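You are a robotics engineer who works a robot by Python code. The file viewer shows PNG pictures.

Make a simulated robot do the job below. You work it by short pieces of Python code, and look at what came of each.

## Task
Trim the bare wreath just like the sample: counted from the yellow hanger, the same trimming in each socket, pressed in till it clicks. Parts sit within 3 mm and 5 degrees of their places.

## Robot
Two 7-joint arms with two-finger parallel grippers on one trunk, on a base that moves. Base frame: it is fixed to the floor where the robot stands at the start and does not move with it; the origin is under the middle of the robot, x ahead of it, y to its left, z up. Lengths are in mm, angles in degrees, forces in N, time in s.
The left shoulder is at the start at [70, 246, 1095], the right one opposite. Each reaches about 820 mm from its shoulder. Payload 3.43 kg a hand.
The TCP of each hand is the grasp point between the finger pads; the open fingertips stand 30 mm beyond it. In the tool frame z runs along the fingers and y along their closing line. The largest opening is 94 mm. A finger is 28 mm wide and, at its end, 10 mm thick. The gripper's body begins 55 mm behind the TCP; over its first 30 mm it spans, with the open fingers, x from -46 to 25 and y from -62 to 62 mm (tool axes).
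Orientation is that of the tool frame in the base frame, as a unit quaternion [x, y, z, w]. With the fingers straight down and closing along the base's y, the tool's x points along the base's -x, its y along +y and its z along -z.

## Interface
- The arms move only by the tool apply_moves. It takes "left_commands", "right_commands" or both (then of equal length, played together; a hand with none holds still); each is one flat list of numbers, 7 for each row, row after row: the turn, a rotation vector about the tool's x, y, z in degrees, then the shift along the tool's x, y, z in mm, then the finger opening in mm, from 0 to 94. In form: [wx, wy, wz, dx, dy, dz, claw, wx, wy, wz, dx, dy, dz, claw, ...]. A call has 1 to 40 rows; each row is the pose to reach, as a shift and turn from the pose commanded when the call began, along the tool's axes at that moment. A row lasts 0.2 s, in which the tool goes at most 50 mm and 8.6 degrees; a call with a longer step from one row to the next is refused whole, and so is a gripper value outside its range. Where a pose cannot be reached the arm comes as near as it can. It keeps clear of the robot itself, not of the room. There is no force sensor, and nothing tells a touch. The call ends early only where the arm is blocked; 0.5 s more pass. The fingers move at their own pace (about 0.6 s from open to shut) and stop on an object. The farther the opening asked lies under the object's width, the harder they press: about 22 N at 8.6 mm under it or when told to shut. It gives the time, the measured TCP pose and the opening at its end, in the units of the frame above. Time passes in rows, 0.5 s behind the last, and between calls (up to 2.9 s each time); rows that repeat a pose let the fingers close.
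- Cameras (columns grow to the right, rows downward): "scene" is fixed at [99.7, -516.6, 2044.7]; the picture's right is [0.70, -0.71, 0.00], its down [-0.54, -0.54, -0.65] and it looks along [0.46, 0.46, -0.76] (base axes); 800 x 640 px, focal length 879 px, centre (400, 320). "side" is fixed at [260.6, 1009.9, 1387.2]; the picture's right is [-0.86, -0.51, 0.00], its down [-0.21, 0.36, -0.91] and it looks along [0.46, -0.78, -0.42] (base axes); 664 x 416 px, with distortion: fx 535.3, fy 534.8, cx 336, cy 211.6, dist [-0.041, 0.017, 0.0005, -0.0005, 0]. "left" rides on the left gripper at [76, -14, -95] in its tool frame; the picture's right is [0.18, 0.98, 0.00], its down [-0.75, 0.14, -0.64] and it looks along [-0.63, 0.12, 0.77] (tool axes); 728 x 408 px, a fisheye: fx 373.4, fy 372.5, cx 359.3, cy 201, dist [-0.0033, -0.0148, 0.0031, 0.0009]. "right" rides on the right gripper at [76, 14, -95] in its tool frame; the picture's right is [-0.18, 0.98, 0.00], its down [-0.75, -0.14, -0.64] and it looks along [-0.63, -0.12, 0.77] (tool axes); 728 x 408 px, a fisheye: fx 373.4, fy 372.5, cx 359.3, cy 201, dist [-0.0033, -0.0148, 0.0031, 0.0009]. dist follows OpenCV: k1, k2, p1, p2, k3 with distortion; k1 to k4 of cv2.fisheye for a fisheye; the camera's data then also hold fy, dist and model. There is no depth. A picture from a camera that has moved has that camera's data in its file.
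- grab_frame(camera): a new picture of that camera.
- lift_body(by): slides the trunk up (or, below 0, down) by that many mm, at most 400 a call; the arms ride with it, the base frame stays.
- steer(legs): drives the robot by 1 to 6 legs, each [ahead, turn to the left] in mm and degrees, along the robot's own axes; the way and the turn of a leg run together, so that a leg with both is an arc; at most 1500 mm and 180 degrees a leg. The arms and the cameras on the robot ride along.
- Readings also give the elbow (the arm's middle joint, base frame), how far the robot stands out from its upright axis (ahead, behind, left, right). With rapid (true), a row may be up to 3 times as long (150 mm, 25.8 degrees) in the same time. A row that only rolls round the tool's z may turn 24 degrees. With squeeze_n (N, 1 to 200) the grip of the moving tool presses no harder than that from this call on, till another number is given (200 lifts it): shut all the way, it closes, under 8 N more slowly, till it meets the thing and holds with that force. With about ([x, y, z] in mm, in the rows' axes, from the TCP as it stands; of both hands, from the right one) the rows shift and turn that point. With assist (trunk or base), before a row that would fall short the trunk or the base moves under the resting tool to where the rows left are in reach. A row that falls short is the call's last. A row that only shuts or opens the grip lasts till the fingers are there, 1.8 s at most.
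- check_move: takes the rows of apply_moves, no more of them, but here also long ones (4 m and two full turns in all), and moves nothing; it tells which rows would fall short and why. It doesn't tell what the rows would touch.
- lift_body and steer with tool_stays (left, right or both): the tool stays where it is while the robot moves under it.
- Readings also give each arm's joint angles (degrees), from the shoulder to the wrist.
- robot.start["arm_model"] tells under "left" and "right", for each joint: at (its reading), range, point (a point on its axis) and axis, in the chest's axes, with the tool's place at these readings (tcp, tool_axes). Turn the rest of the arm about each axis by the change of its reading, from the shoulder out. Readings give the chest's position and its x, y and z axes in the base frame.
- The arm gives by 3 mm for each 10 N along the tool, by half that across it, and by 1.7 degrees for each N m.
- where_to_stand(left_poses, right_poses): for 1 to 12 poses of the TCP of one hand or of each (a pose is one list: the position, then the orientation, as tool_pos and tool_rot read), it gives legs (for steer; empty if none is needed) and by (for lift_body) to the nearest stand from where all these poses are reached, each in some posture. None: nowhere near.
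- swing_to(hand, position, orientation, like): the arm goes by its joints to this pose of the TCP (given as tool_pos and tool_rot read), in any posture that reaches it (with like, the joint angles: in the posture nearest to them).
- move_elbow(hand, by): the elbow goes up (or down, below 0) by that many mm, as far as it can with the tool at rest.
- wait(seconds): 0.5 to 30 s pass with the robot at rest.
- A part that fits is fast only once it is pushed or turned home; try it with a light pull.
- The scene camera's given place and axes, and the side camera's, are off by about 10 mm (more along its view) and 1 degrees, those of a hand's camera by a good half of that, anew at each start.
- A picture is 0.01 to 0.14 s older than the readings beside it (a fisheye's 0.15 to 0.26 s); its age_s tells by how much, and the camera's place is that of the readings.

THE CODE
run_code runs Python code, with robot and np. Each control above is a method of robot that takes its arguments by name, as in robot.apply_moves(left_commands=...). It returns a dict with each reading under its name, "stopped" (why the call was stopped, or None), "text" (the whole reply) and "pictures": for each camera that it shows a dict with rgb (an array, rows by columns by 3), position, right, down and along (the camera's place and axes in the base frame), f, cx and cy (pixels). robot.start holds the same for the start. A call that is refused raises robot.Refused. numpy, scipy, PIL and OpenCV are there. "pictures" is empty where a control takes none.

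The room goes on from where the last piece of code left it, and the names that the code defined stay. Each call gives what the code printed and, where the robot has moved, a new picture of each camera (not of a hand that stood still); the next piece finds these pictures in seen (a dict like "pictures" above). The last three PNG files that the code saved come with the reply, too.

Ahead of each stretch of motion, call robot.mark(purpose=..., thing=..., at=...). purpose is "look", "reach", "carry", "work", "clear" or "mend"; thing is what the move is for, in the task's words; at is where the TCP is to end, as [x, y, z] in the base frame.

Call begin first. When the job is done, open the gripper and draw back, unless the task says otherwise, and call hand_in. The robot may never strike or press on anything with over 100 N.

Request:
begin()

```text
The code runs in /workdir/runs/start0.
t: 0.0
left_tool_pos: [562.6, 184.1, 1103.5]
left_tool_rot: [0.0, 1.0, 0.0, 0.0]
left_finger_gap: 94.2
left_joint angles: [149.9, 6.0, 17.6, 74.0, 14.2, -94.1, 43.7]
left_elbow: [238.9, 266.0, 1332.4]
right_tool_pos: [358.2, -228.3, 1135.2]
right_tool_rot: [-0.001, 1.0, 0.001, 0.001]
right_finger_gap: 93.9
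right_joint angles: [167.8, 54.8, 46.4, 119.4, -5.5, -117.7, 89.8]
right_elbow: [128.3, -471.7, 1269.5]
trunk travel left (down, up): [-675.0, 165.0]
robot x, y, heading: [2.0, 1.5, 0.0]
stands out: [623.0, 272.0, 331.0, 549.0]
chest position: [0.3, -0.1, 1094.6]
chest axes: [[1.0, 0.0, -0.0001], [0.0, 1.0, 0.0001], [0.0001, -0.0001, 1.0]]
at 0 s; pictures: scene, right, left, side
```

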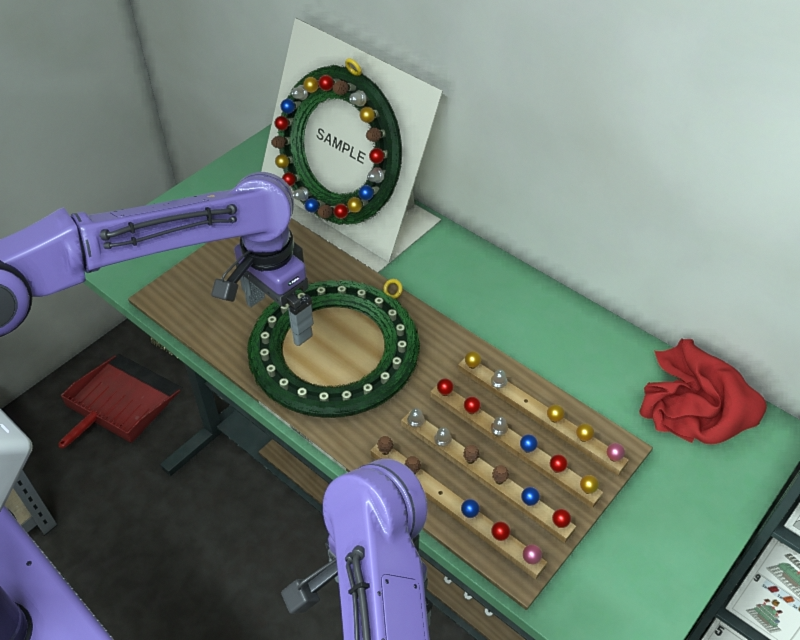

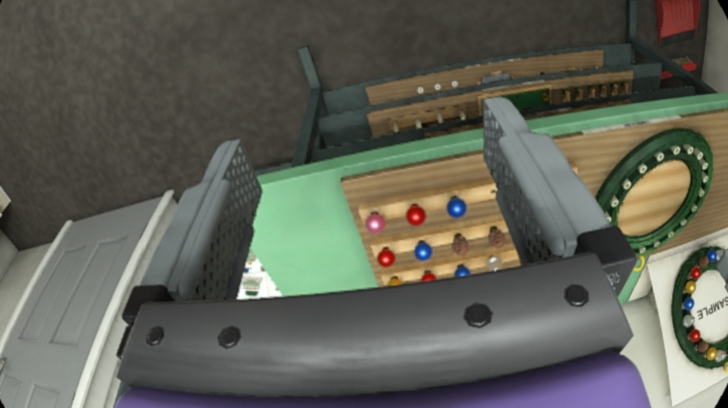

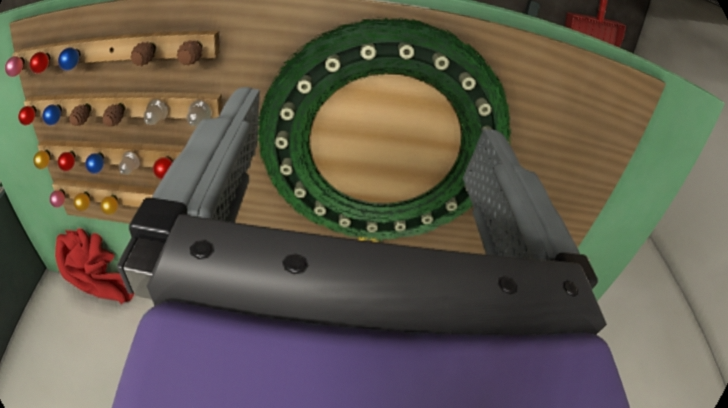

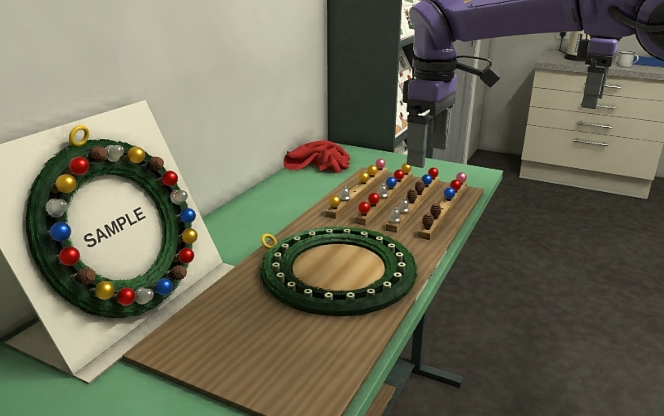

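```python
import numpy as np, cv2, os, json
from PIL import Image
S=robot.start
print(S.keys())
for k,v in S.items():
    if k not in('pictures','text'): print(k,v)
P0=S['pictures']
for c,p in P0.items():
    print(c,{k:(v if k!='rgb' else v.shape) for k,v in p.items()})
def crop(img,x0,y0,x1,y1,s,name):
    im=Image.fromarray(img[y0:y1,x0:x1]).resize((int((x1-x0)*s),int((y1-y0)*s)),Image.BICUBIC); im.save(name)
crop(P0['scene']['rgb'],250,40,450,240,5,'a.png')
crop(P0['side']['rgb'],10,110,230,330,4.5,'b.png')
crop(P0['scene']['rgb'],350,330,660,590,4,'c.png')
print(os.listdir('.'))
```

```text
dict_keys(['stopped', 'text', 't', 'left_tool_pos', 'left_tool_rot', 'left_finger_gap', 'left_joint angles', 'left_elbow', 'right_tool_pos', 'right_tool_rot', 'right_finger_gap', 'right_joint angles', 'right_elbow', 'trunk travel left (down, up)', 'robot x, y, heading', 'stands out', 'chest position', 'chest axes', 'pictures', 'arm_model'])
stopped None
t 0.0
left_tool_pos [562.6, 184.1, 1103.5]
left_tool_rot [0.0, 1.0, 0.0, 0.0]
left_finger_gap 94.2
left_joint angles [149.9, 6.0, 17.6, 74.0, 14.2, -94.1, 43.7]
left_elbow [238.9, 266.0, 1332.4]
right_tool_pos [358.2, -228.3, 1135.2]
right_tool_rot [-0.001, 1.0, 0.001, 0.001]
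right_finger_gap 93.9
right_joint angles [167.8, 54.8, 46.4, 119.4, -5.5, -117.7, 89.8]
right_elbow [128.3, -471.7, 1269.5]
trunk travel left (down, up) [-675.0, 165.0]
robot x, y, heading [2.0, 1.5, 0.0]
stands out [623.0, 272.0, 331.0, 549.0]
chest position [0.3, -0.1, 1094.6]
chest axes [[1.0, 0.0, -0.0001], [0.0, 1.0, 0.0001], [0.0001, -0.0001, 1.0]]
arm_model {'left': {'at': [149.9, 5.98, 17.61, 74.03, 14.22, -94.09, 43.66], 'range': [[-66.0, 170.0], [-23.0, 147.0], [-147.0, 147.0], [2.0, 144.0], [-164.0, 164.0], [-164.0, 164.0], [-172.0, 172.0]], 'point': [[69.9, 177.1, 0.1], [69.9, 246.4, 0.1], [113.2, 255.4, 74.8], [239.2, 267.6, 235.9], [347.7, 245.1, 243.1], [562.7, 185.9, 198.4], [562.7, 185.8, 143.4]], 'axis': [[0.0, -1.0, 0.0001], [-0.8652, 0.0, 0.5014], [-0.4986, -0.1042, -0.8605], [0.212, 0.948, -0.2376], [-0.9453, 0.2606, 0.1964], [-0.5979, -0.6264, 0.5], [-0.0003, 0.0001, 1.0]], 'slides': [False, False, False, False, False, False, False], 'tcp': [562.7, 185.8, 8.4], 'tool_axes': [[-1.0, -0.0001, -0.0003], [-0.0001, 1.0, -0.0001], [0.0003, -0.0001, -1.0]]}, 'right': {'at': [167.8, 54.8, 46.41, 119.44, -5.47, -117.68, 89.78], 'range': [[-66.0, 170.0], [-23.0, 147.0], [-147.0, 147.0], [2.0, 144.0], [-164.0, 164.0], [-164.0, 164.0], [-172.0, 172.0]], 'point': [[69.9, -177.0, 0.1], [69.9, -246.2, 0.1], [80.4, -317.2, 49.0], [128.8, -470.4, 176.1], [211.7, -403.5, 207.6], [356.3, -229.5, 230.4], [356.4, -229.5, 175.4]], 'axis': [[0.0, -1.0, 0.0001], [0.9775, 0.0, -0.2112], [0.1217, -0.8171, 0.5634], [-0.5889, 0.3975, 0.7037], [0.636, 0.7652, 0.1001], [0.8669, -0.0017, -0.4985], [0.002, 0.0008, -1.0]], 'slides': [False, False, False, False, False, False, False], 'tcp': [356.7, -229.4, 40.4], 'tool_axes': [[-1.0, -0.0014, -0.002], [-0.0014, 1.0, 0.0008], [0.002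, 0.0008, -1.0]]}}
scene {'position': array([  99.7, -516.6, 2044.7]), 'right': array([ 0.7032, -0.711 ,  0.    ]), 'down': array([-0.5414, -0.5355, -0.6482]), 'along': array([ 0.4608,  0.4558, -0.7615]), 'f': 879.2, 'cx': 400.0, 'cy': 320.0, 'age_s': 0.11, 'rgb': (640, 800, 3)}
right {'position': array([ 280.6, -216.6, 1230.8]), 'right': array([1.832e-01, 9.831e-01, 3.000e-04]), 'down': array([ 0.7519, -0.1403,  0.6442]), 'along': array([ 0.6332, -0.1179, -0.7649]), 'f': 373.4, 'cx': 359.3, 'cy': 201.0, 'fy': 372.5, 'dist': array([-0.0033, -0.0148,  0.0031,  0.0009]), 'model': 'fisheye', 'age_s': 0.229, 'rgb': (408, 728, 3)}
left {'position': array([ 486.6,  172.4, 1197.9]), 'right': array([-1.848e-01,  9.828e-01,  3.000e-04]), 'down': array([0.7535, 0.1415, 0.6421]), 'along': array([ 0.6311,  0.1188, -0.7666]), 'f': 373.4, 'cx': 359.3, 'cy': 201.0, 'fy': 372.5, 'dist': array([-0.0033, -0.0148,  0.0031,  0.0009]), 'model': 'fisheye', 'age_s': 0.204, 'rgb': (408, 728, 3)}
side {'position': array([ 260.6, 1009.9, 1387.2]), 'right': array([-0.8608, -0.5089,  0.    ]), 'down': array([-0.215 ,  0.3637, -0.9064]), 'along': array([ 0.4613, -0.7802, -0.4225]), 'f': 535.3, 'cx': 336.0, 'cy': 211.6, 'fy': 534.8, 'dist': array([-0.041 ,  0.017 ,  0.0005, -0.0005,  0.    ]), 'model': 'radial', 'age_s': 0.109, 'rgb': (416, 664, 3)}
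['now.json', '.link', '.new', 'a.png', '.mark', 'c.png', '.shown', 'printed.txt', 'pics', 'b.png']
at 0 s; pictures: a.png, b.png, c.png
```

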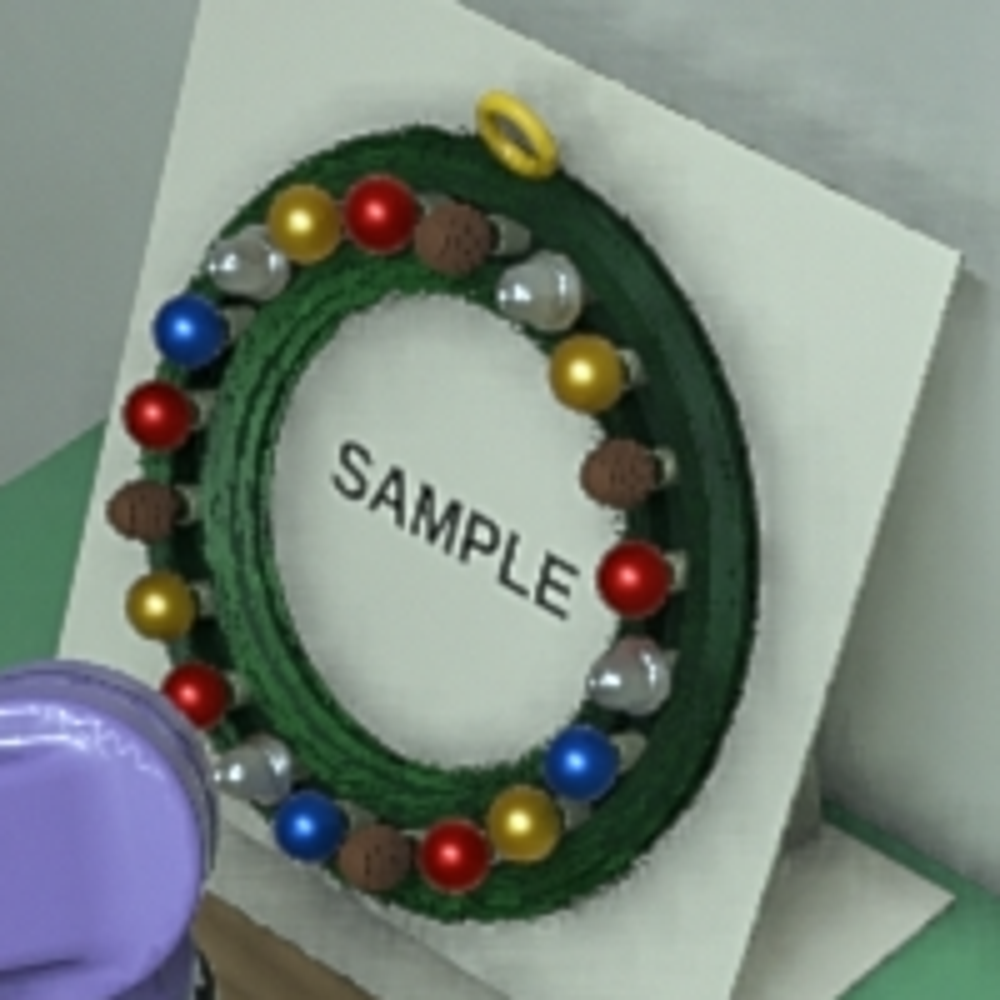

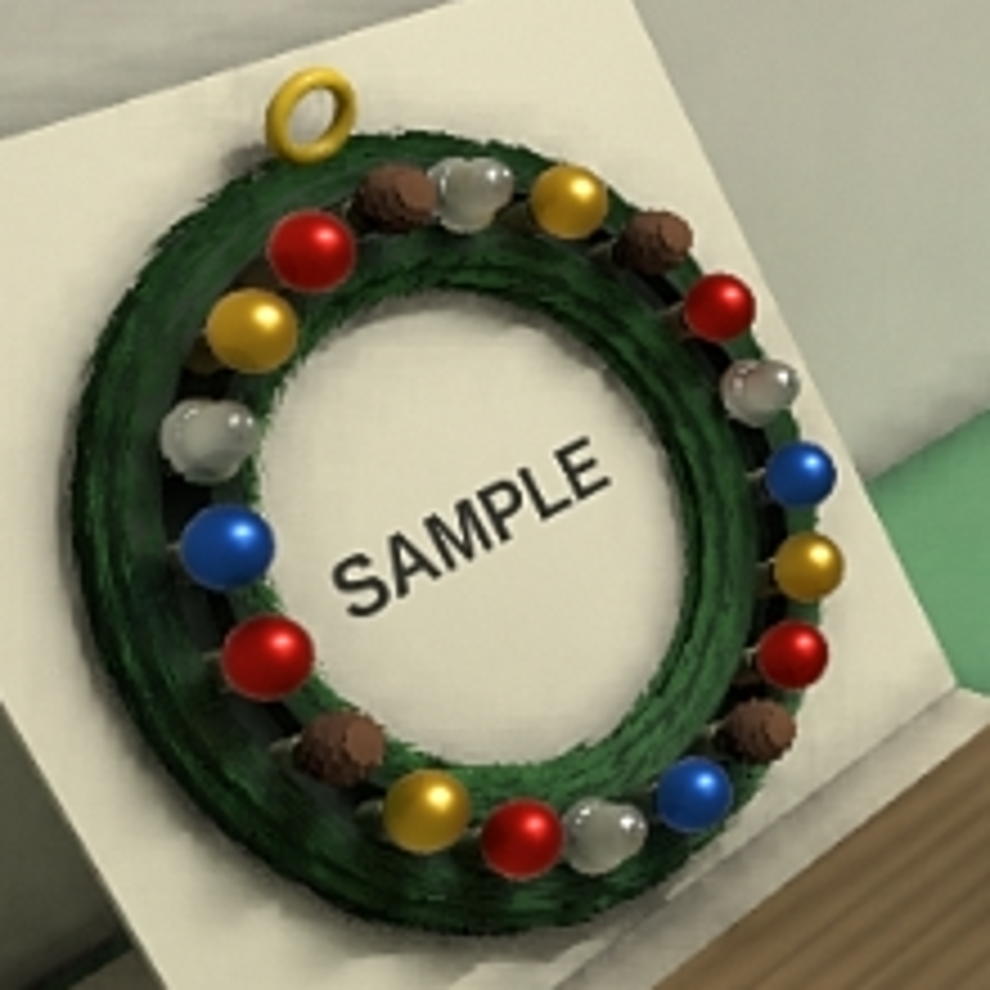

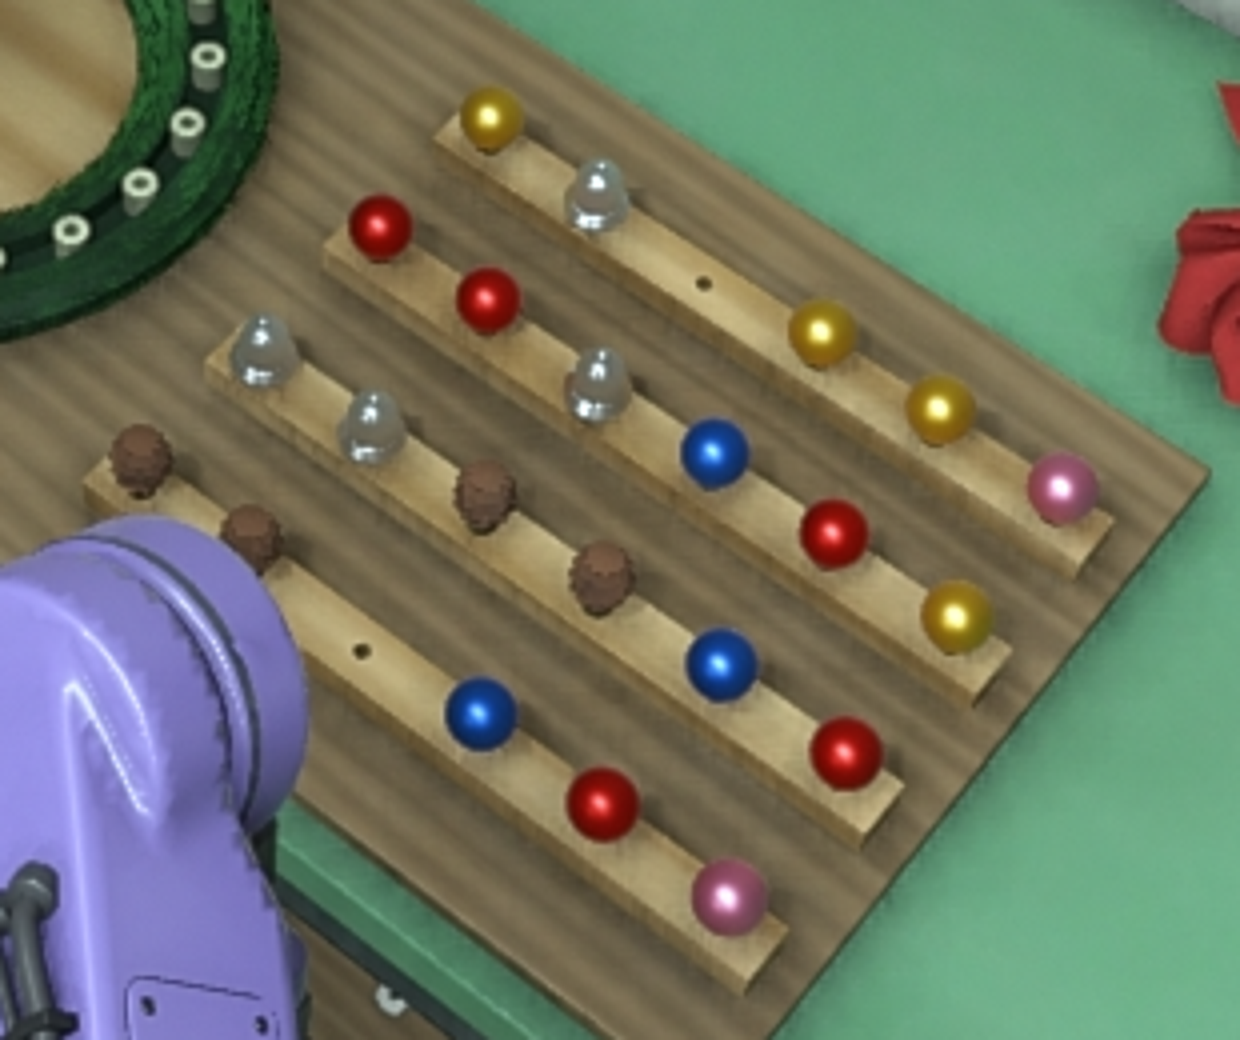

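```python
crop(P0['scene']['rgb'],235,265,435,425,6,'a.png')
crop(P0['side']['rgb'],245,150,485,325,5,'b.png')
crop(P0['left']['rgb'],240,0,540,260,4,'c.png')
print(os.listdir('pics'))
```

```text
['001_scene.png', '001_right.png', '000_scene.png', '000_left.json', '001_right.json', '000_left.png', '000_scene.json', '001_side.png', '001_side.json', '000_right.png', '001_left.png', '001_left.json', '000_side.json', '001_scene.json', '000_right.json', '000_side.png']
at 0 s; pictures: a.png, b.png, c.png
```

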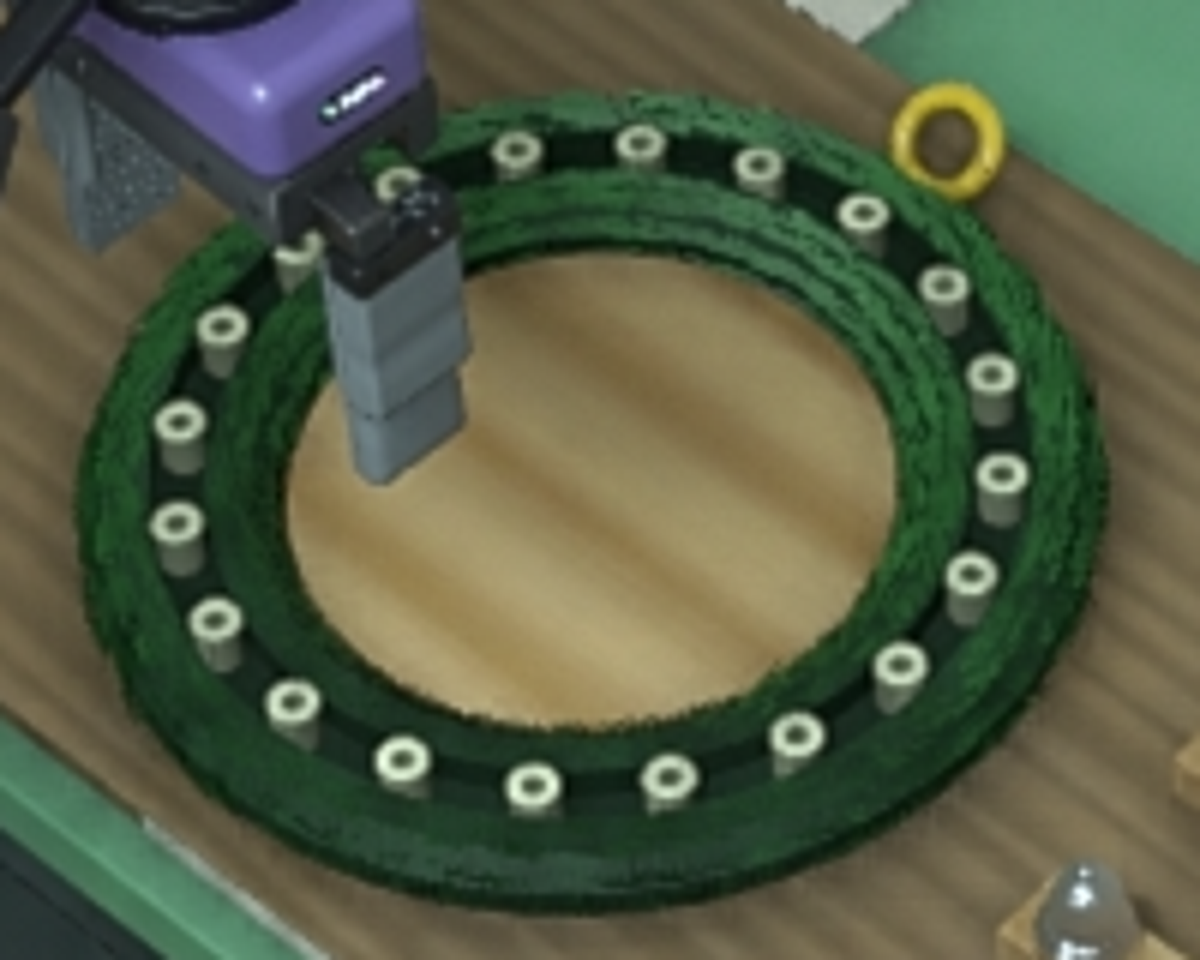

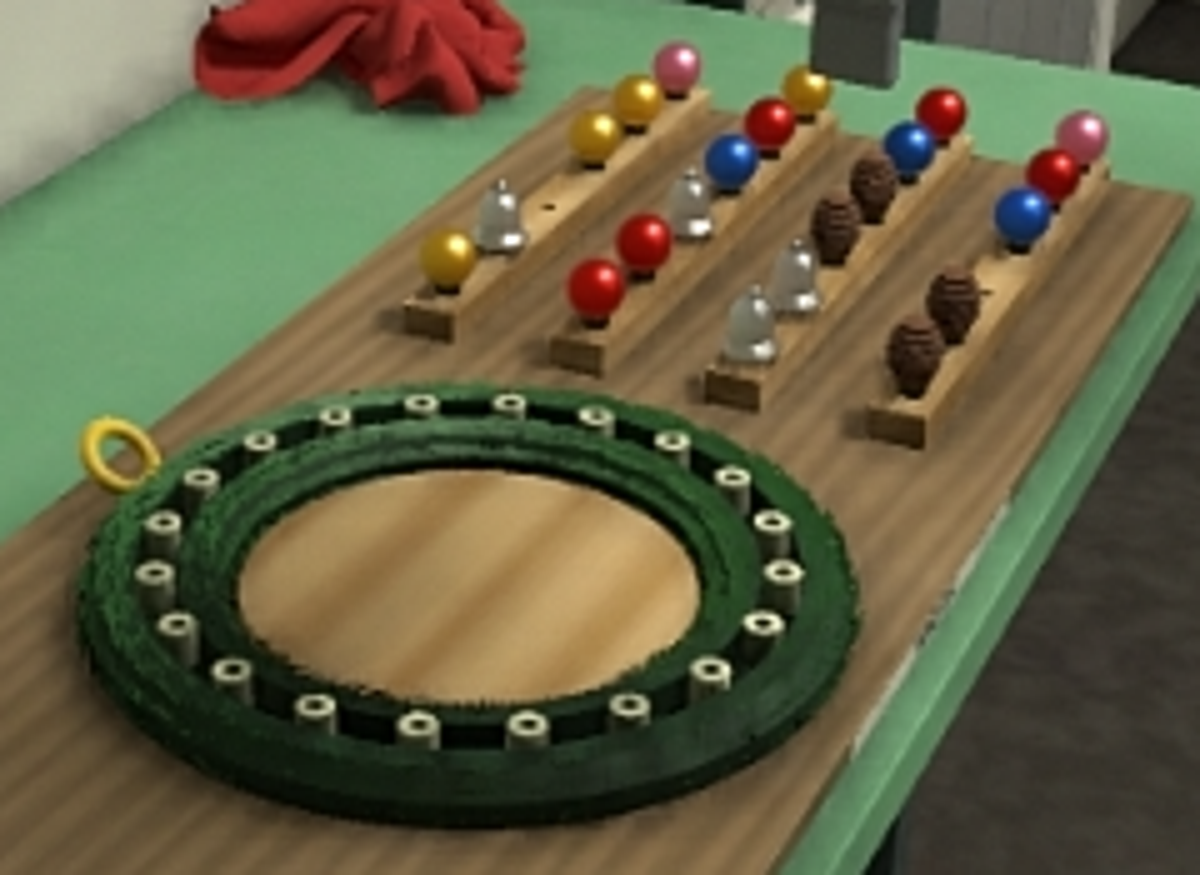

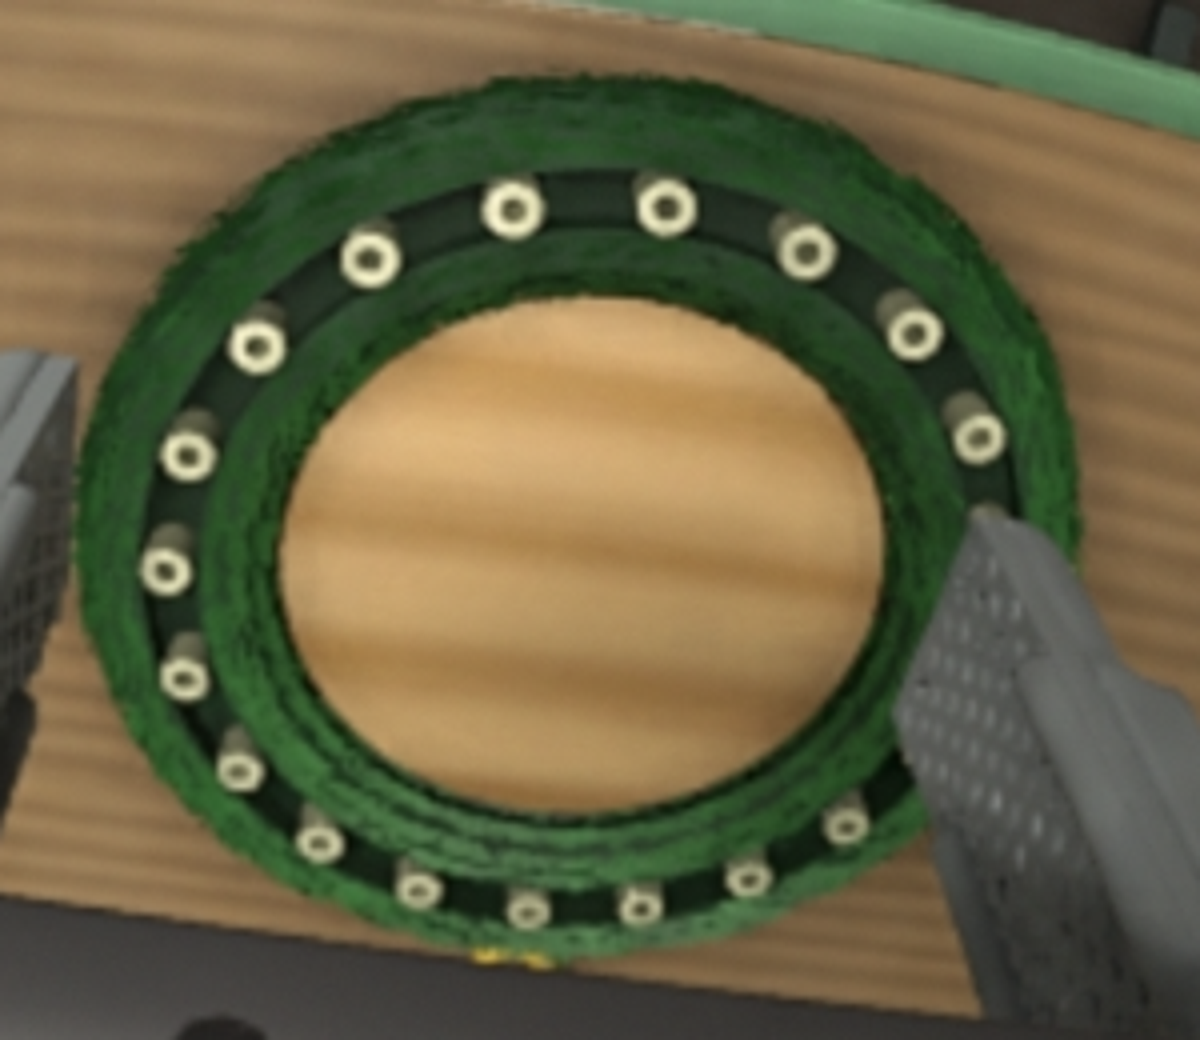

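```python
lib = r'''
import numpy as np, cv2
from PIL import Image, ImageDraw
from scipy.spatial.transform import Rotation as Rot
from scipy.optimize import least_squares
def camR(p):
    R=np.array([p['right'],p['down'],p['along']],float).T
    u,_,vt=np.linalg.svd(R); return u@vt
def proj_c(p,Xc):
    Xc=np.atleast_2d(Xc); fx=p['f']; fy=p.get('fy',fx); m=p.get('model')
    if m=='fisheye':
        r=np.hypot(Xc[:,0],Xc[:,1]); th=np.arctan2(r,Xc[:,2]); k=p['dist']
        td=th*(1+k[0]*th**2+k[1]*th**4+k[2]*th**6+k[3]*th**8); s=td/np.maximum(r,1e-9)
        x=Xc[:,0]*s; y=Xc[:,1]*s
    else:
        x=Xc[:,0]/Xc[:,2]; y=Xc[:,1]/Xc[:,2]
        if m=='radial':
            k1,k2,p1,p2,k3=p['dist']; r2=x*x+y*y; d=1+k1*r2+k2*r2**2+k3*r2**3
            x,y=x*d+2*p1*x*y+p2*(r2+2*x*x), y*d+p1*(r2+2*y*y)+2*p2*x*y
    return np.stack([fx*x+p['cx'],fy*y+p['cy']],1)
def ray_c(p,uv):
    uv=np.atleast_2d(uv).astype(float); fx=p['f']; fy=p.get('fy',fx); m=p.get('model')
    x=(uv[:,0]-p['cx'])/fx; y=(uv[:,1]-p['cy'])/fy
    if m=='fisheye':
        td=np.hypot(x,y); th=td.copy(); k=p['dist']
        for i in range(20): th=td/(1+k[0]*th**2+k[1]*th**4+k[2]*th**6+k[3]*th**8)
        s=np.sin(th)/np.maximum(td,1e-9); return np.stack([x*s,y*s,np.cos(th)],1)
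    if m=='radial':
        k1,k2,p1,p2,k3=p['dist']; x0,y0=x.copy(),y.copy()
        for i in range(20):
            r2=x*x+y*y; d=1+k1*r2+k2*r2**2+k3*r2**3
            x,y=(x0-2*p1*x*y-p2*(r2+2*x*x))/d,(y0-p1*(r2+2*y*y)-2*p2*x*y)/d
    v=np.stack([x,y,np.ones_like(x)],1); return v/np.linalg.norm(v,axis=1,keepdims=True)
def pose(p,d=None):
    R=camR(p); t=np.array(p['position'],float)
    if d is not None:
        t=t+R@np.array(d[:3]); R=R@Rot.from_rotvec(np.radians(d[3:6])).as_matrix()
    return R,t
def proj(p,X,d=None):
    R,t=pose(p,d); return proj_c(p,(np.atleast_2d(X)-t)@R)
def rays(p,uv,d=None):
    R,t=pose(p,d); return t,ray_c(p,uv)@R.T
def onz(p,uv,z,d=None):
    t,v=rays(p,uv,d); return t+v*((z-t[2])/v[:,2])[:,None]
def tri(obs):
    A=np.zeros((3,3)); b=np.zeros(3)
    for p,uv,d in obs:
        t,v=rays(p,uv,d); v=v[0]; M=np.eye(3)-np.outer(v,v); A+=M; b+=M@t
    return np.linalg.solve(A,b)
def crop(img,x0,y0,x1,y1,s,name=None,pts=None,col=(255,0,255)):
    x0,y0,x1,y1=[int(round(a)) for a in (x0,y0,x1,y1)]
    im=Image.fromarray(img).crop((x0,y0,x1,y1)).resize((int((x1-x0)*s),int((y1-y0)*s)),Image.BICUBIC)
    if pts is not None:
        dr=ImageDraw.Draw(im)
        for u,v in np.atleast_2d(pts):
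            a=(u+0.5-x0)*s; b=(v+0.5-y0)*s
            dr.ellipse([a-1.5,b-1.5,a+1.5,b+1.5],fill=col)
    if name: im.save(name)
    return im
'''
open('lib.py','w').write(lib); exec(lib)
def un(pts,x0,y0,s): return np.array(pts,float)/s+[x0-0.5,y0-0.5]
# sockets clockwise seen from above, idx0 = near hanger
sc=un([(863,213),(943,285),(992,375),(1001,473),(971,573),(900,665),(797,735),(669,777),(533,785),(402,760),(294,702),(215,620),(177,523),(180,421),(222,326),(300,245),(398,183),(517,150),(640,143),(758,165)],235,265,6)
sd=un([(201,478),(260,441),(335,415),(421,403),(509,403),(596,416),(672,441),(732,478),(772,522),(783,572),(763,623),(711,670),(629,705),(527,724),(418,724),(315,706),(232,670),(177,625),(154,573),(162,522)],245,150,5)
for sh in range(-2,3):
    X=np.array([tri([(P0['scene'],sc[i],None),(P0['side'],sd[(i+sh)%20],None)]) for i in range(20)])
    e=np.linalg.norm(proj(P0['scene'],X)-sc,axis=1)
    print(sh,X.mean(0),X[:,2].std(),e.mean(),e.std())
print(tri([(P0['scene'],un([(947,141)],235,265,6),None),(P0['side'],un([(120,455)],245,150,5),None)]))
```

```text
-2 [707.88740738 241.96611758 868.43646801] 24.39455496967158 12.216793855711716 6.451707637926891
-1 [706.43659517 241.68855135 869.14036471] 11.989792887581327 6.660656769743538 3.986758244387934
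0 [704.69676941 241.47607719 869.79757832] 1.003009348725118 3.324304218421253 0.28419270951991166
1 [702.8370145  241.34932595 870.34492043] 13.372672959909481 6.0023199869034505 3.5354159634366744
2 [701.03734693 241.32017068 870.72959226] 25.68461538790868 11.592585707736303 5.885968018219734
[861.54842093 252.85214506 871.44489021]
at 0 s; pictures: none, as the robot has not moved
```

```python
crop(P0['left']['rgb'],0,20,240,230,5,'a.png')
crop(P0['right']['rgb'],340,170,540,300,6,'b.png')
crop(P0['right']['rgb'],580,110,728,408,4,'c.png')
```

```text
at 0 s; pictures: a.png, b.png, c.png
```

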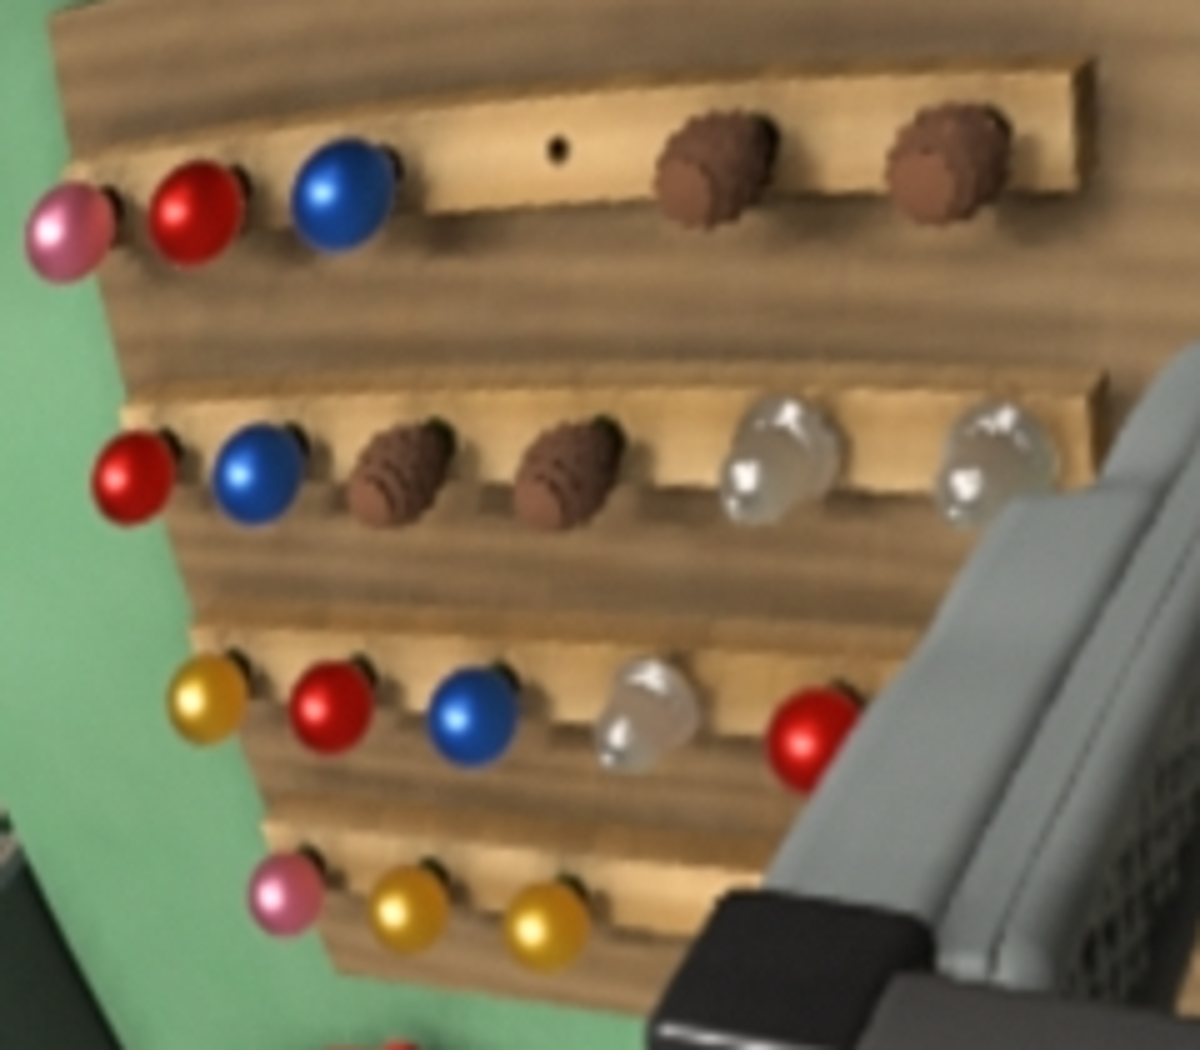

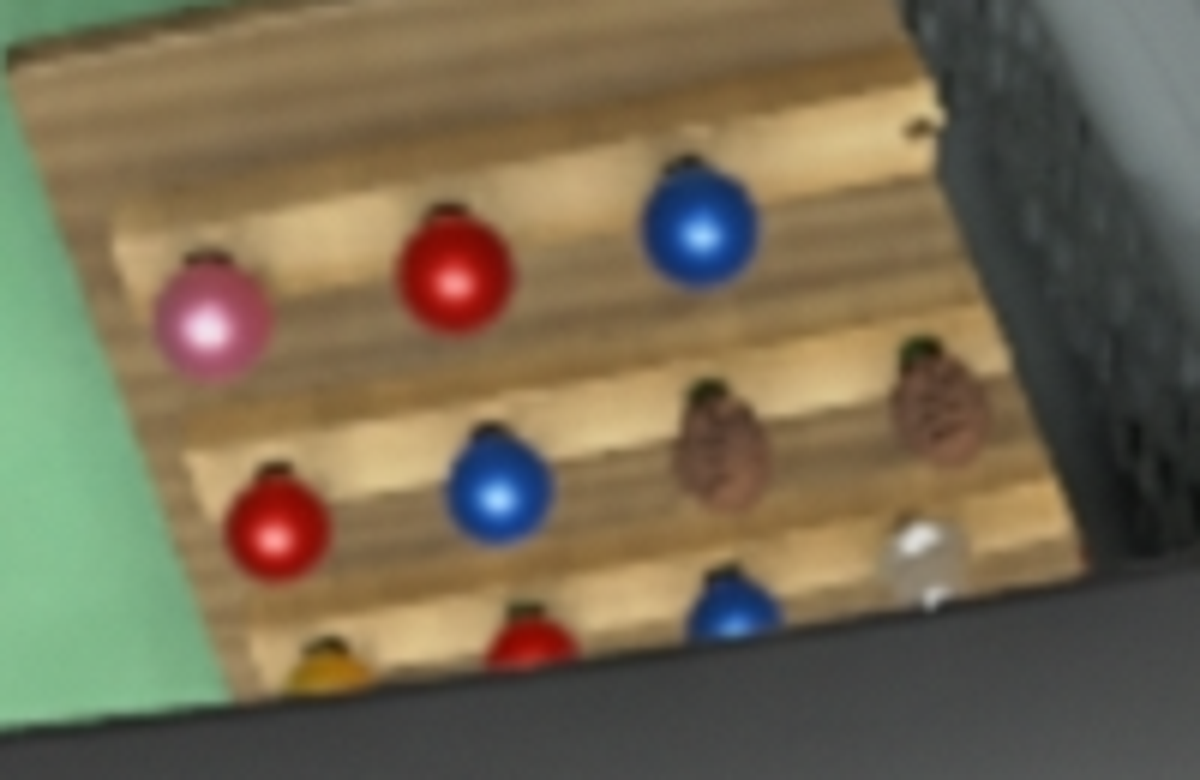

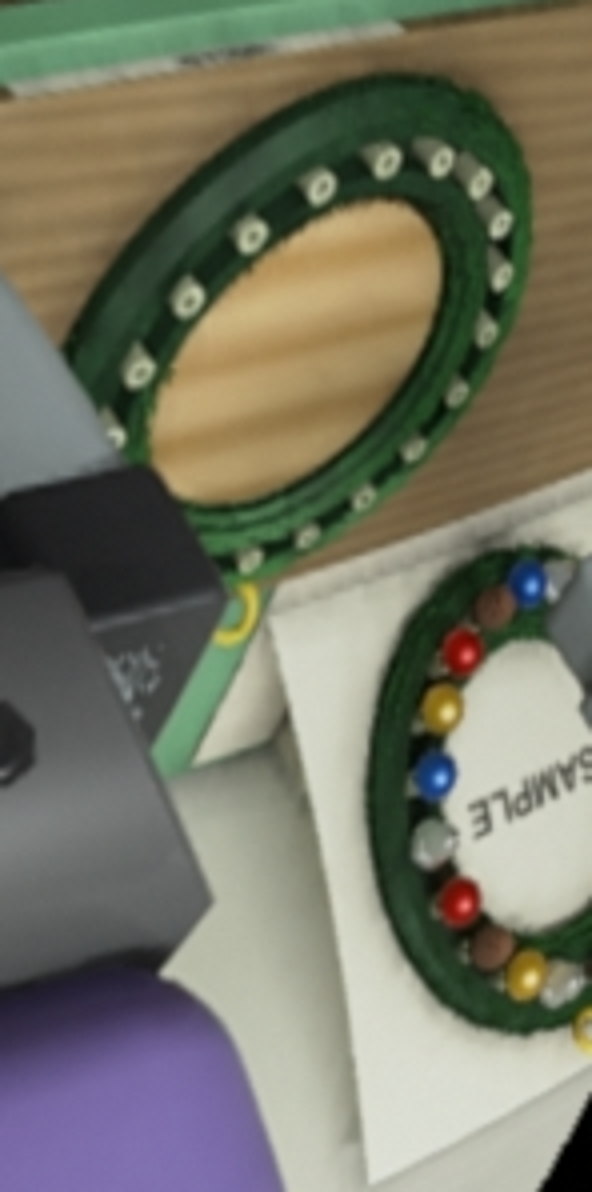

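```python
lib2 = r'''
from scipy.ndimage import map_coordinates, gaussian_filter
def samp(img,uv):
    sh=uv.shape[:-1]; uv=uv.reshape(-1,2)
    return np.stack([map_coordinates(img[...,c].astype(float),[uv[:,1],uv[:,0]],order=1,mode='nearest') for c in range(3)],-1).reshape(sh+(3,))
def fit_ball(p,uv0,ang0,span=0.3,n=72):
    # returns centre uv, angular radius, rms(px), inlier fraction
    c=ray_c(p,uv0)[0]; ang=ang0
    for it in range(3):
        e1=np.cross(c,[0,1,0.]); e1/=np.linalg.norm(e1); e2=np.cross(c,e1)
        ph=np.linspace(0,2*np.pi,n,endpoint=False); sp=span if it==0 else max(span*0.6,2.0/(ang*p['f']))
        rr=ang*np.linspace(1-sp,1+sp,41)
        D=np.cos(rr)[None,:,None]*c+np.sin(rr)[None,:,None]*(np.cos(ph)[:,None,None]*e1+np.sin(ph)[:,None,None]*e2)
        uv=proj_c(p,D.reshape(-1,3)).reshape(n,41,2); I=samp(p['rgb'],uv)
        step=(rr[1]-rr[0])*p['f']
        I=gaussian_filter(I,(0,max(0.6/step,0.5),0),mode='nearest')
        G=np.linalg.norm(np.gradient(I,axis=1),axis=2)
        k=G[:,2:-2].argmax(1)+2; ii=np.arange(n)
        a,b,cc=G[ii,k-1],G[ii,k],G[ii,k+1]; off=np.clip(0.5*(a-cc)/np.minimum(a-2*b+cc,-1e-6),-1,1)
        r=rr[k]+off*(rr[1]-rr[0]); w=np.sqrt(np.minimum(b/np.percentile(b,70),1))
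        E=np.cos(r)[:,None]*c+np.sin(r)[:,None]*(np.cos(ph)[:,None]*e1+np.sin(ph)[:,None]*e2)
        def f(x):
            d=c+x[0]*e1+x[1]*e2; d/=np.linalg.norm(d); return (np.arccos(np.clip(E@d,-1,1))-x[2])*p['f']*w
        s=least_squares(f,[0,0,ang],loss='cauchy',f_scale=0.3,x_scale=1e-3)
        c=c+s.x[0]*e1+s.x[1]*e2; c/=np.linalg.norm(c); ang=s.x[2]; res=f(s.x)
    return proj_c(p,c)[0],ang,np.median(abs(res)),np.mean(abs(res)<0.6)
def rect(p,X,half,res,d=None):
    g=np.arange(-half,half+1e-6,res); gx,gy=np.meshgrid(g,g,indexing='ij')
    W=np.stack([X[0]+gx,X[1]+gy,np.full_like(gx,X[2])],-1)
    return samp(p['rgb'],proj(p,W.reshape(-1,3),d).reshape(gx.shape+(2,))),gx,gy
def fit_sock(p,X,d=None,ri=3.0,ro=7.0,search=3):
    I,gx,gy=rect(p,X,ro+search+3,0.25,d); I=I.mean(2)
    g=np.arange(-(ro+3),ro+3+1e-6,0.25); tx,ty=np.meshgrid(g,g,indexing='ij'); r=np.hypot(tx,ty)
    R,t=pose(p,d); mmpp=np.linalg.norm(X-t)/p['f']
    T=gaussian_filter(((r>ri)&(r<ro)).astype(float),0.7*mmpp/0.25)
    # clip the darker greys so that the socket's side wall counts little
    lo,hi=np.percentile(I,15),np.percentile(I,97); J=np.clip((I-lo)/(hi-lo)-0.35,0,None)
    C=cv2.matchTemplate(J.astype(np.float32),T.astype(np.float32),cv2.TM_CCOEFF_NORMED)
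    i,j=np.unravel_index(C.argmax(),C.shape); o=[0,0]
    if 0<i<C.shape[0]-1 and 0<j<C.shape[1]-1:
        o=[0.5*(C[i-1,j]-C[i+1,j])/(C[i-1,j]-2*C[i,j]+C[i+1,j]),0.5*(C[i,j-1]-C[i,j+1])/(C[i,j-1]-2*C[i,j]+C[i,j+1])]
    Y=np.array([X[0]-search+(i+o[0])*0.25,X[1]-search+(j+o[1])*0.25,X[2]])
    return proj(p,Y,d)[0],C.max()
'''
open('lib2.py','w').write(lib2); exec(lib2)
lf={0:(528,910),1:(419,889),2:(320,843),3:(240,771),4:(184,678),5:(167,571),6:(188,455),7:(257,346),8:(370,258),9:(513,209),10:(666,207),11:(807,252),12:(914,334),13:(978,437),17:(846,826),18:(748,878),19:(641,907)}
lf={k:un([v],240,0,4)[0] for k,v in lf.items()}
rt={7:(139,371),8:(187,299),9:(251,235),10:(320,187),11:(387,161),12:(440,160),13:(480,182),14:(500,222),15:(501,273),16:(486,332),17:(457,393),18:(414,449),19:(363,497),0:(306,537),1:(249,559)}
rt={k:un([v],580,110,4)[0] for k,v in rt.items()}
X=np.array([tri([(P0['scene'],sc[i],None),(P0['side'],sd[i],None)]) for i in range(20)])
print('left',[np.round(proj(P0['left'],X[k])[0]-v,1) for k,v in lf.items()][:6])
print('right',[np.round(proj(P0['right'],X[k])[0]-v,1) for k,v in rt.items()][:6])
balls={'scene':({(3,0):(491,118),(3,3):(821,332),(3,4):(940,409),(3,5):(1062,487),(2,0):(380,227),(2,1):(488,299),(2,3):(714,453),(2,4):(833,534),(2,5):(957,616),(1,4):(721,664),(1,5):(846,753),(0,3):(481,713),(0,4):(602,804),(0,5):(729,897)},(350,330,4)),
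'side':({(3,0):(448,259),(3,3):(595,138),(3,4):(637,100),(3,5):(677,66),(2,0):(596,287),(2,1):(644,240),(2,3):(731,160),(2,4):(770,123),(1,4):(909,147),(1,5):(941,112),(0,3):(1022,214),(0,4):(1052,174),(0,5):(1082,136)},(245,150,5)),
'left':({(0,5):(70,232),(0,4):(196,213),(0,3):(343,195),(1,5):(133,477),(1,4):(257,474),(2,5):(208,699),(2,4):(331,707),(2,3):(473,717),(3,5):(286,894),(3,4):(409,909),(3,3):(546,926)},(0,20,5)),
'right':({(0,5):(213,320),(0,4):(456,273),(0,3):(700,228),(1,5):(278,528),(1,4):(499,490)},(340,170,6))}
OB=[] # (picture, camera name, kind, id, uv)
for c,(dct,(x0,y0,s)) in balls.items():
    for k,v in dct.items():
        uv=un([v],x0,y0,s)[0]
        Xb=onz(P0[c],uv,865)[0]; dist=np.linalg.norm(Xb-P0[c]['position'])
        u2,a,r,inl=fit_ball(P0[c],uv,14/dist)
        print(c,k,np.round(u2-uv,2),round(np.sin(a)*dist,2),round(r,2),round(inl,2))
        OB.append((P0[c],c,'ball',k,u2))
for c,dct in (('scene',{i:sc[i] for i in range(20) if i not in(15,16)}),('side',dict(enumerate(sd))),('left',lf),('right',rt)):
    for k,uv in dct.items():
        u2,q=fit_sock(P0[c],onz(P0[c],uv,870)[0]); print(c,k,np.round(u2-uv,2),round(q,2),end='; ')
        OB.append((P0[c],c,'sock',k,u2))
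```

```text
left [array([-1. , 16.8]), array([-2.4, 16.8]), array([-4. , 16.6]), array([-5.3, 16.5]), array([-6.3, 16.3]), array([-8.2, 14.8])]
right [array([17.1, -8.5]), array([21.1, -6.9]), array([22.3, -3.5]), array([21.2,  1.8]), array([18.1,  7.6]), array([14.4, 13.2])]
scene (3, 0) [0.11 0.35] 13.37 0.2 0.89
scene (3, 3) [0.3  0.86] 13.62 0.2 0.93
scene (3, 4) [-0.05  0.55] 13.4 0.15 0.88
scene (3, 5) [0.13 0.58] 13.73 0.13 0.86
scene (2, 0) [0.07 0.06] 13.13 0.06 0.9
scene (2, 1) [-0.01  0.37] 12.97 0.09 0.9
scene (2, 3) [0.2  0.18] 13.31 0.05 0.94
scene (2, 4) [0.19 0.09] 13.12 0.08 0.96
scene (2, 5) [-0.06  0.62] 13.44 0.17 0.97
scene (1, 4) [0.11 0.48] 13.3 0.07 1.0
scene (1, 5) [0.06 0.32] 13.22 0.07 1.0
scene (0, 3) [-0.04  0.42] 13.31 0.05 1.0
scene (0, 4) [0.12 0.26] 13.21 0.05 1.0
scene (0, 5) [0.15 0.23] 13.78 0.1 1.0
side (3, 0) [-0.17  0.5 ] 13.22 0.21 0.83
side (3, 3) [-0.15  0.28] 13.51 0.19 0.75
side (3, 4) [-0.4   1.49] 15.29 0.28 0.75
side (3, 5) [-0.35  1.52] 14.52 0.33 0.9
side (2, 0) [0.1  0.37] 13.65 0.12 0.81
side (2, 1) [0.05 0.68] 13.69 0.13 0.82
side (2, 3) [-0.02  0.46] 13.73 0.16 0.76
side (2, 4) [-0.05  0.29] 13.83 0.13 0.69
side (1, 4) [0.05 0.32] 13.85 0.22 0.65
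side (1, 5) [0.04 0.34] 13.9 0.11 0.85
side (0, 3) [0.04 0.51] 13.8 0.12 0.76
side (0, 4) [0.27 0.26] 13.8 0.1 0.74
side (0, 5) [-0.08  0.51] 14.0 0.14 0.69
left (0, 5) [-0.11  0.1 ] 13.21 0.12 0.88
left (0, 4) [ 0.08 -0.26] 12.7 0.14 0.9
left (0, 3) [ 0.01 -0.16] 12.88 0.1 0.96
left (1, 5) [-0.02  0.2 ] 12.77 0.11 0.97
left (1, 4) [ 0.2  -0.06] 12.84 0.07 0.96
left (2, 5) [-0.26  0.04] 13.07 0.15 0.9
left (2, 4) [-0.06  0.01] 12.68 0.07 0.99
left (2, 3) [-0.1  -0.09] 12.75 0.08 0.97
left (3, 5) [-0.16  0.08] 13.0 0.09 0.86
left (3, 4) [-0.23  0.02] 12.96 0.12 0.82
left (3, 3) [-0.08  0.13] 12.81 0.15 0.81
right (0, 5) [-0.04 -0.02] 13.76 0.19 0.79
right (0, 4) [-0.14  0.04] 12.98 0.09 0.88
right (0, 3) [-0.08 -0.27] 13.09 0.12 0.88
right (1, 5) [-0.14  0.12] 13.0 0.08 0.88
right (1, 4) [-0.   -0.07] 13.11 0.11 0.88
scene 0 [0.08 0.07] 0.97; scene 1 [0.23 0.17] 0.97; scene 2 [0.08 0.02] 0.97; scene 3 [0.23 0.29] 0.97; scene 4 [0.02 0.32] 0.97; scene 5 [0.14 0.06] 0.97; scene 6 [0.01 0.15] 0.96; scene 7 [0.06 0.16] 0.97; scene 8 [0.03 0.23] 0.97; scene 9 [ 0.02 -0.01] 0.98; scene 10 [-0.2   0.12] 0.97; scene 11 [0.08 0.07] 0.97; scene 12 [-0.    0.11] 0.98; scene 13 [-0.01  0.23] 0.97; scene 14 [0.08 0.14] 0.97; scene 17 [0.01 0.09] 0.96; scene 18 [0.05 0.04] 0.97; scene 19 [0.16 0.07] 0.95; side 0 [ 0.06 -0.11] 0.91; side 1 [0.06 0.04] 0.85; side 2 [0.17 0.21] 0.77; side 3 [ 0.16 -0.12] 0.91; side 4 [ 0.29 -0.15] 0.89; side 5 [0.11 0.08] 0.87; side 6 [0.23 0.1 ] 0.9; side 7 [ 0.29 -0.19] 0.95; side 8 [ 0.11 -0.02] 0.93; side 9 [ 0.2  -0.02] 0.93; side 10 [0.11 0.01] 0.92; side 11 [ 0.16 -0.05] 0.91; side 12 [0.21 0.01] 0.94; side 13 [0.26 0.04] 0.95; side 14 [0.16 0.08] 0.94; side 15 [ 0.24 -0.08] 0.92; side 16 [-0.    0.07] 0.89; side 17 [ 0.06 -0.2 ] 0.91; side 18 [ 0.27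 -0.04] 0.93; side 19 [0.48 0.12] 0.92; left 0 [0.11 0.65] 0.87; left 1 [-0.18  0.51] 0.92; left 2 [-0.06  0.11] 0.94; left 3 [-0.22  0.14] 0.92; left 4 [0.04 0.28] 0.94; left 5 [-0.4   0.07] 0.94; left 6 [0.03 0.29] 0.93; left 7 [0.04 0.25] 0.93; left 8 [-0.06  0.36] 0.93; left 9 [0.03 0.23] 0.93; left 10 [0.17 0.23] 0.93; left 11 [-0.02  0.07] 0.94; left 12 [0.19 0.04] 0.94; left 13 [0.38 0.28] 0.94; left 17 [0.27 0.17] 0.93; left 18 [0.27 0.54] 0.93; left 19 [-0.04  0.44] 0.89; right 7 [0.29 0.37] 0.89; right 8 [0.61 0.52] 0.9; right 9 [0.4  0.45] 0.92; right 10 [0.48 0.27] 0.91; right 11 [0.13 0.41] 0.92; right 12 [0.56 0.47] 0.89; right 13 [0.13 0.46] 0.88; right 14 [0.2  0.55] 0.88; right 15 [0.44 0.87] 0.84; right 16 [0.38 0.45] 0.76; right 17 [0.3  0.35] 0.84; right 18 [0.35 0.4 ] 0.84; right 19 [0.4  0.62] 0.8; right 0 [0.45 0.17] 0.81; right 1 [0.45 0.82] 0.83;
at 0 s; pictures: none, as the robot has not moved
```

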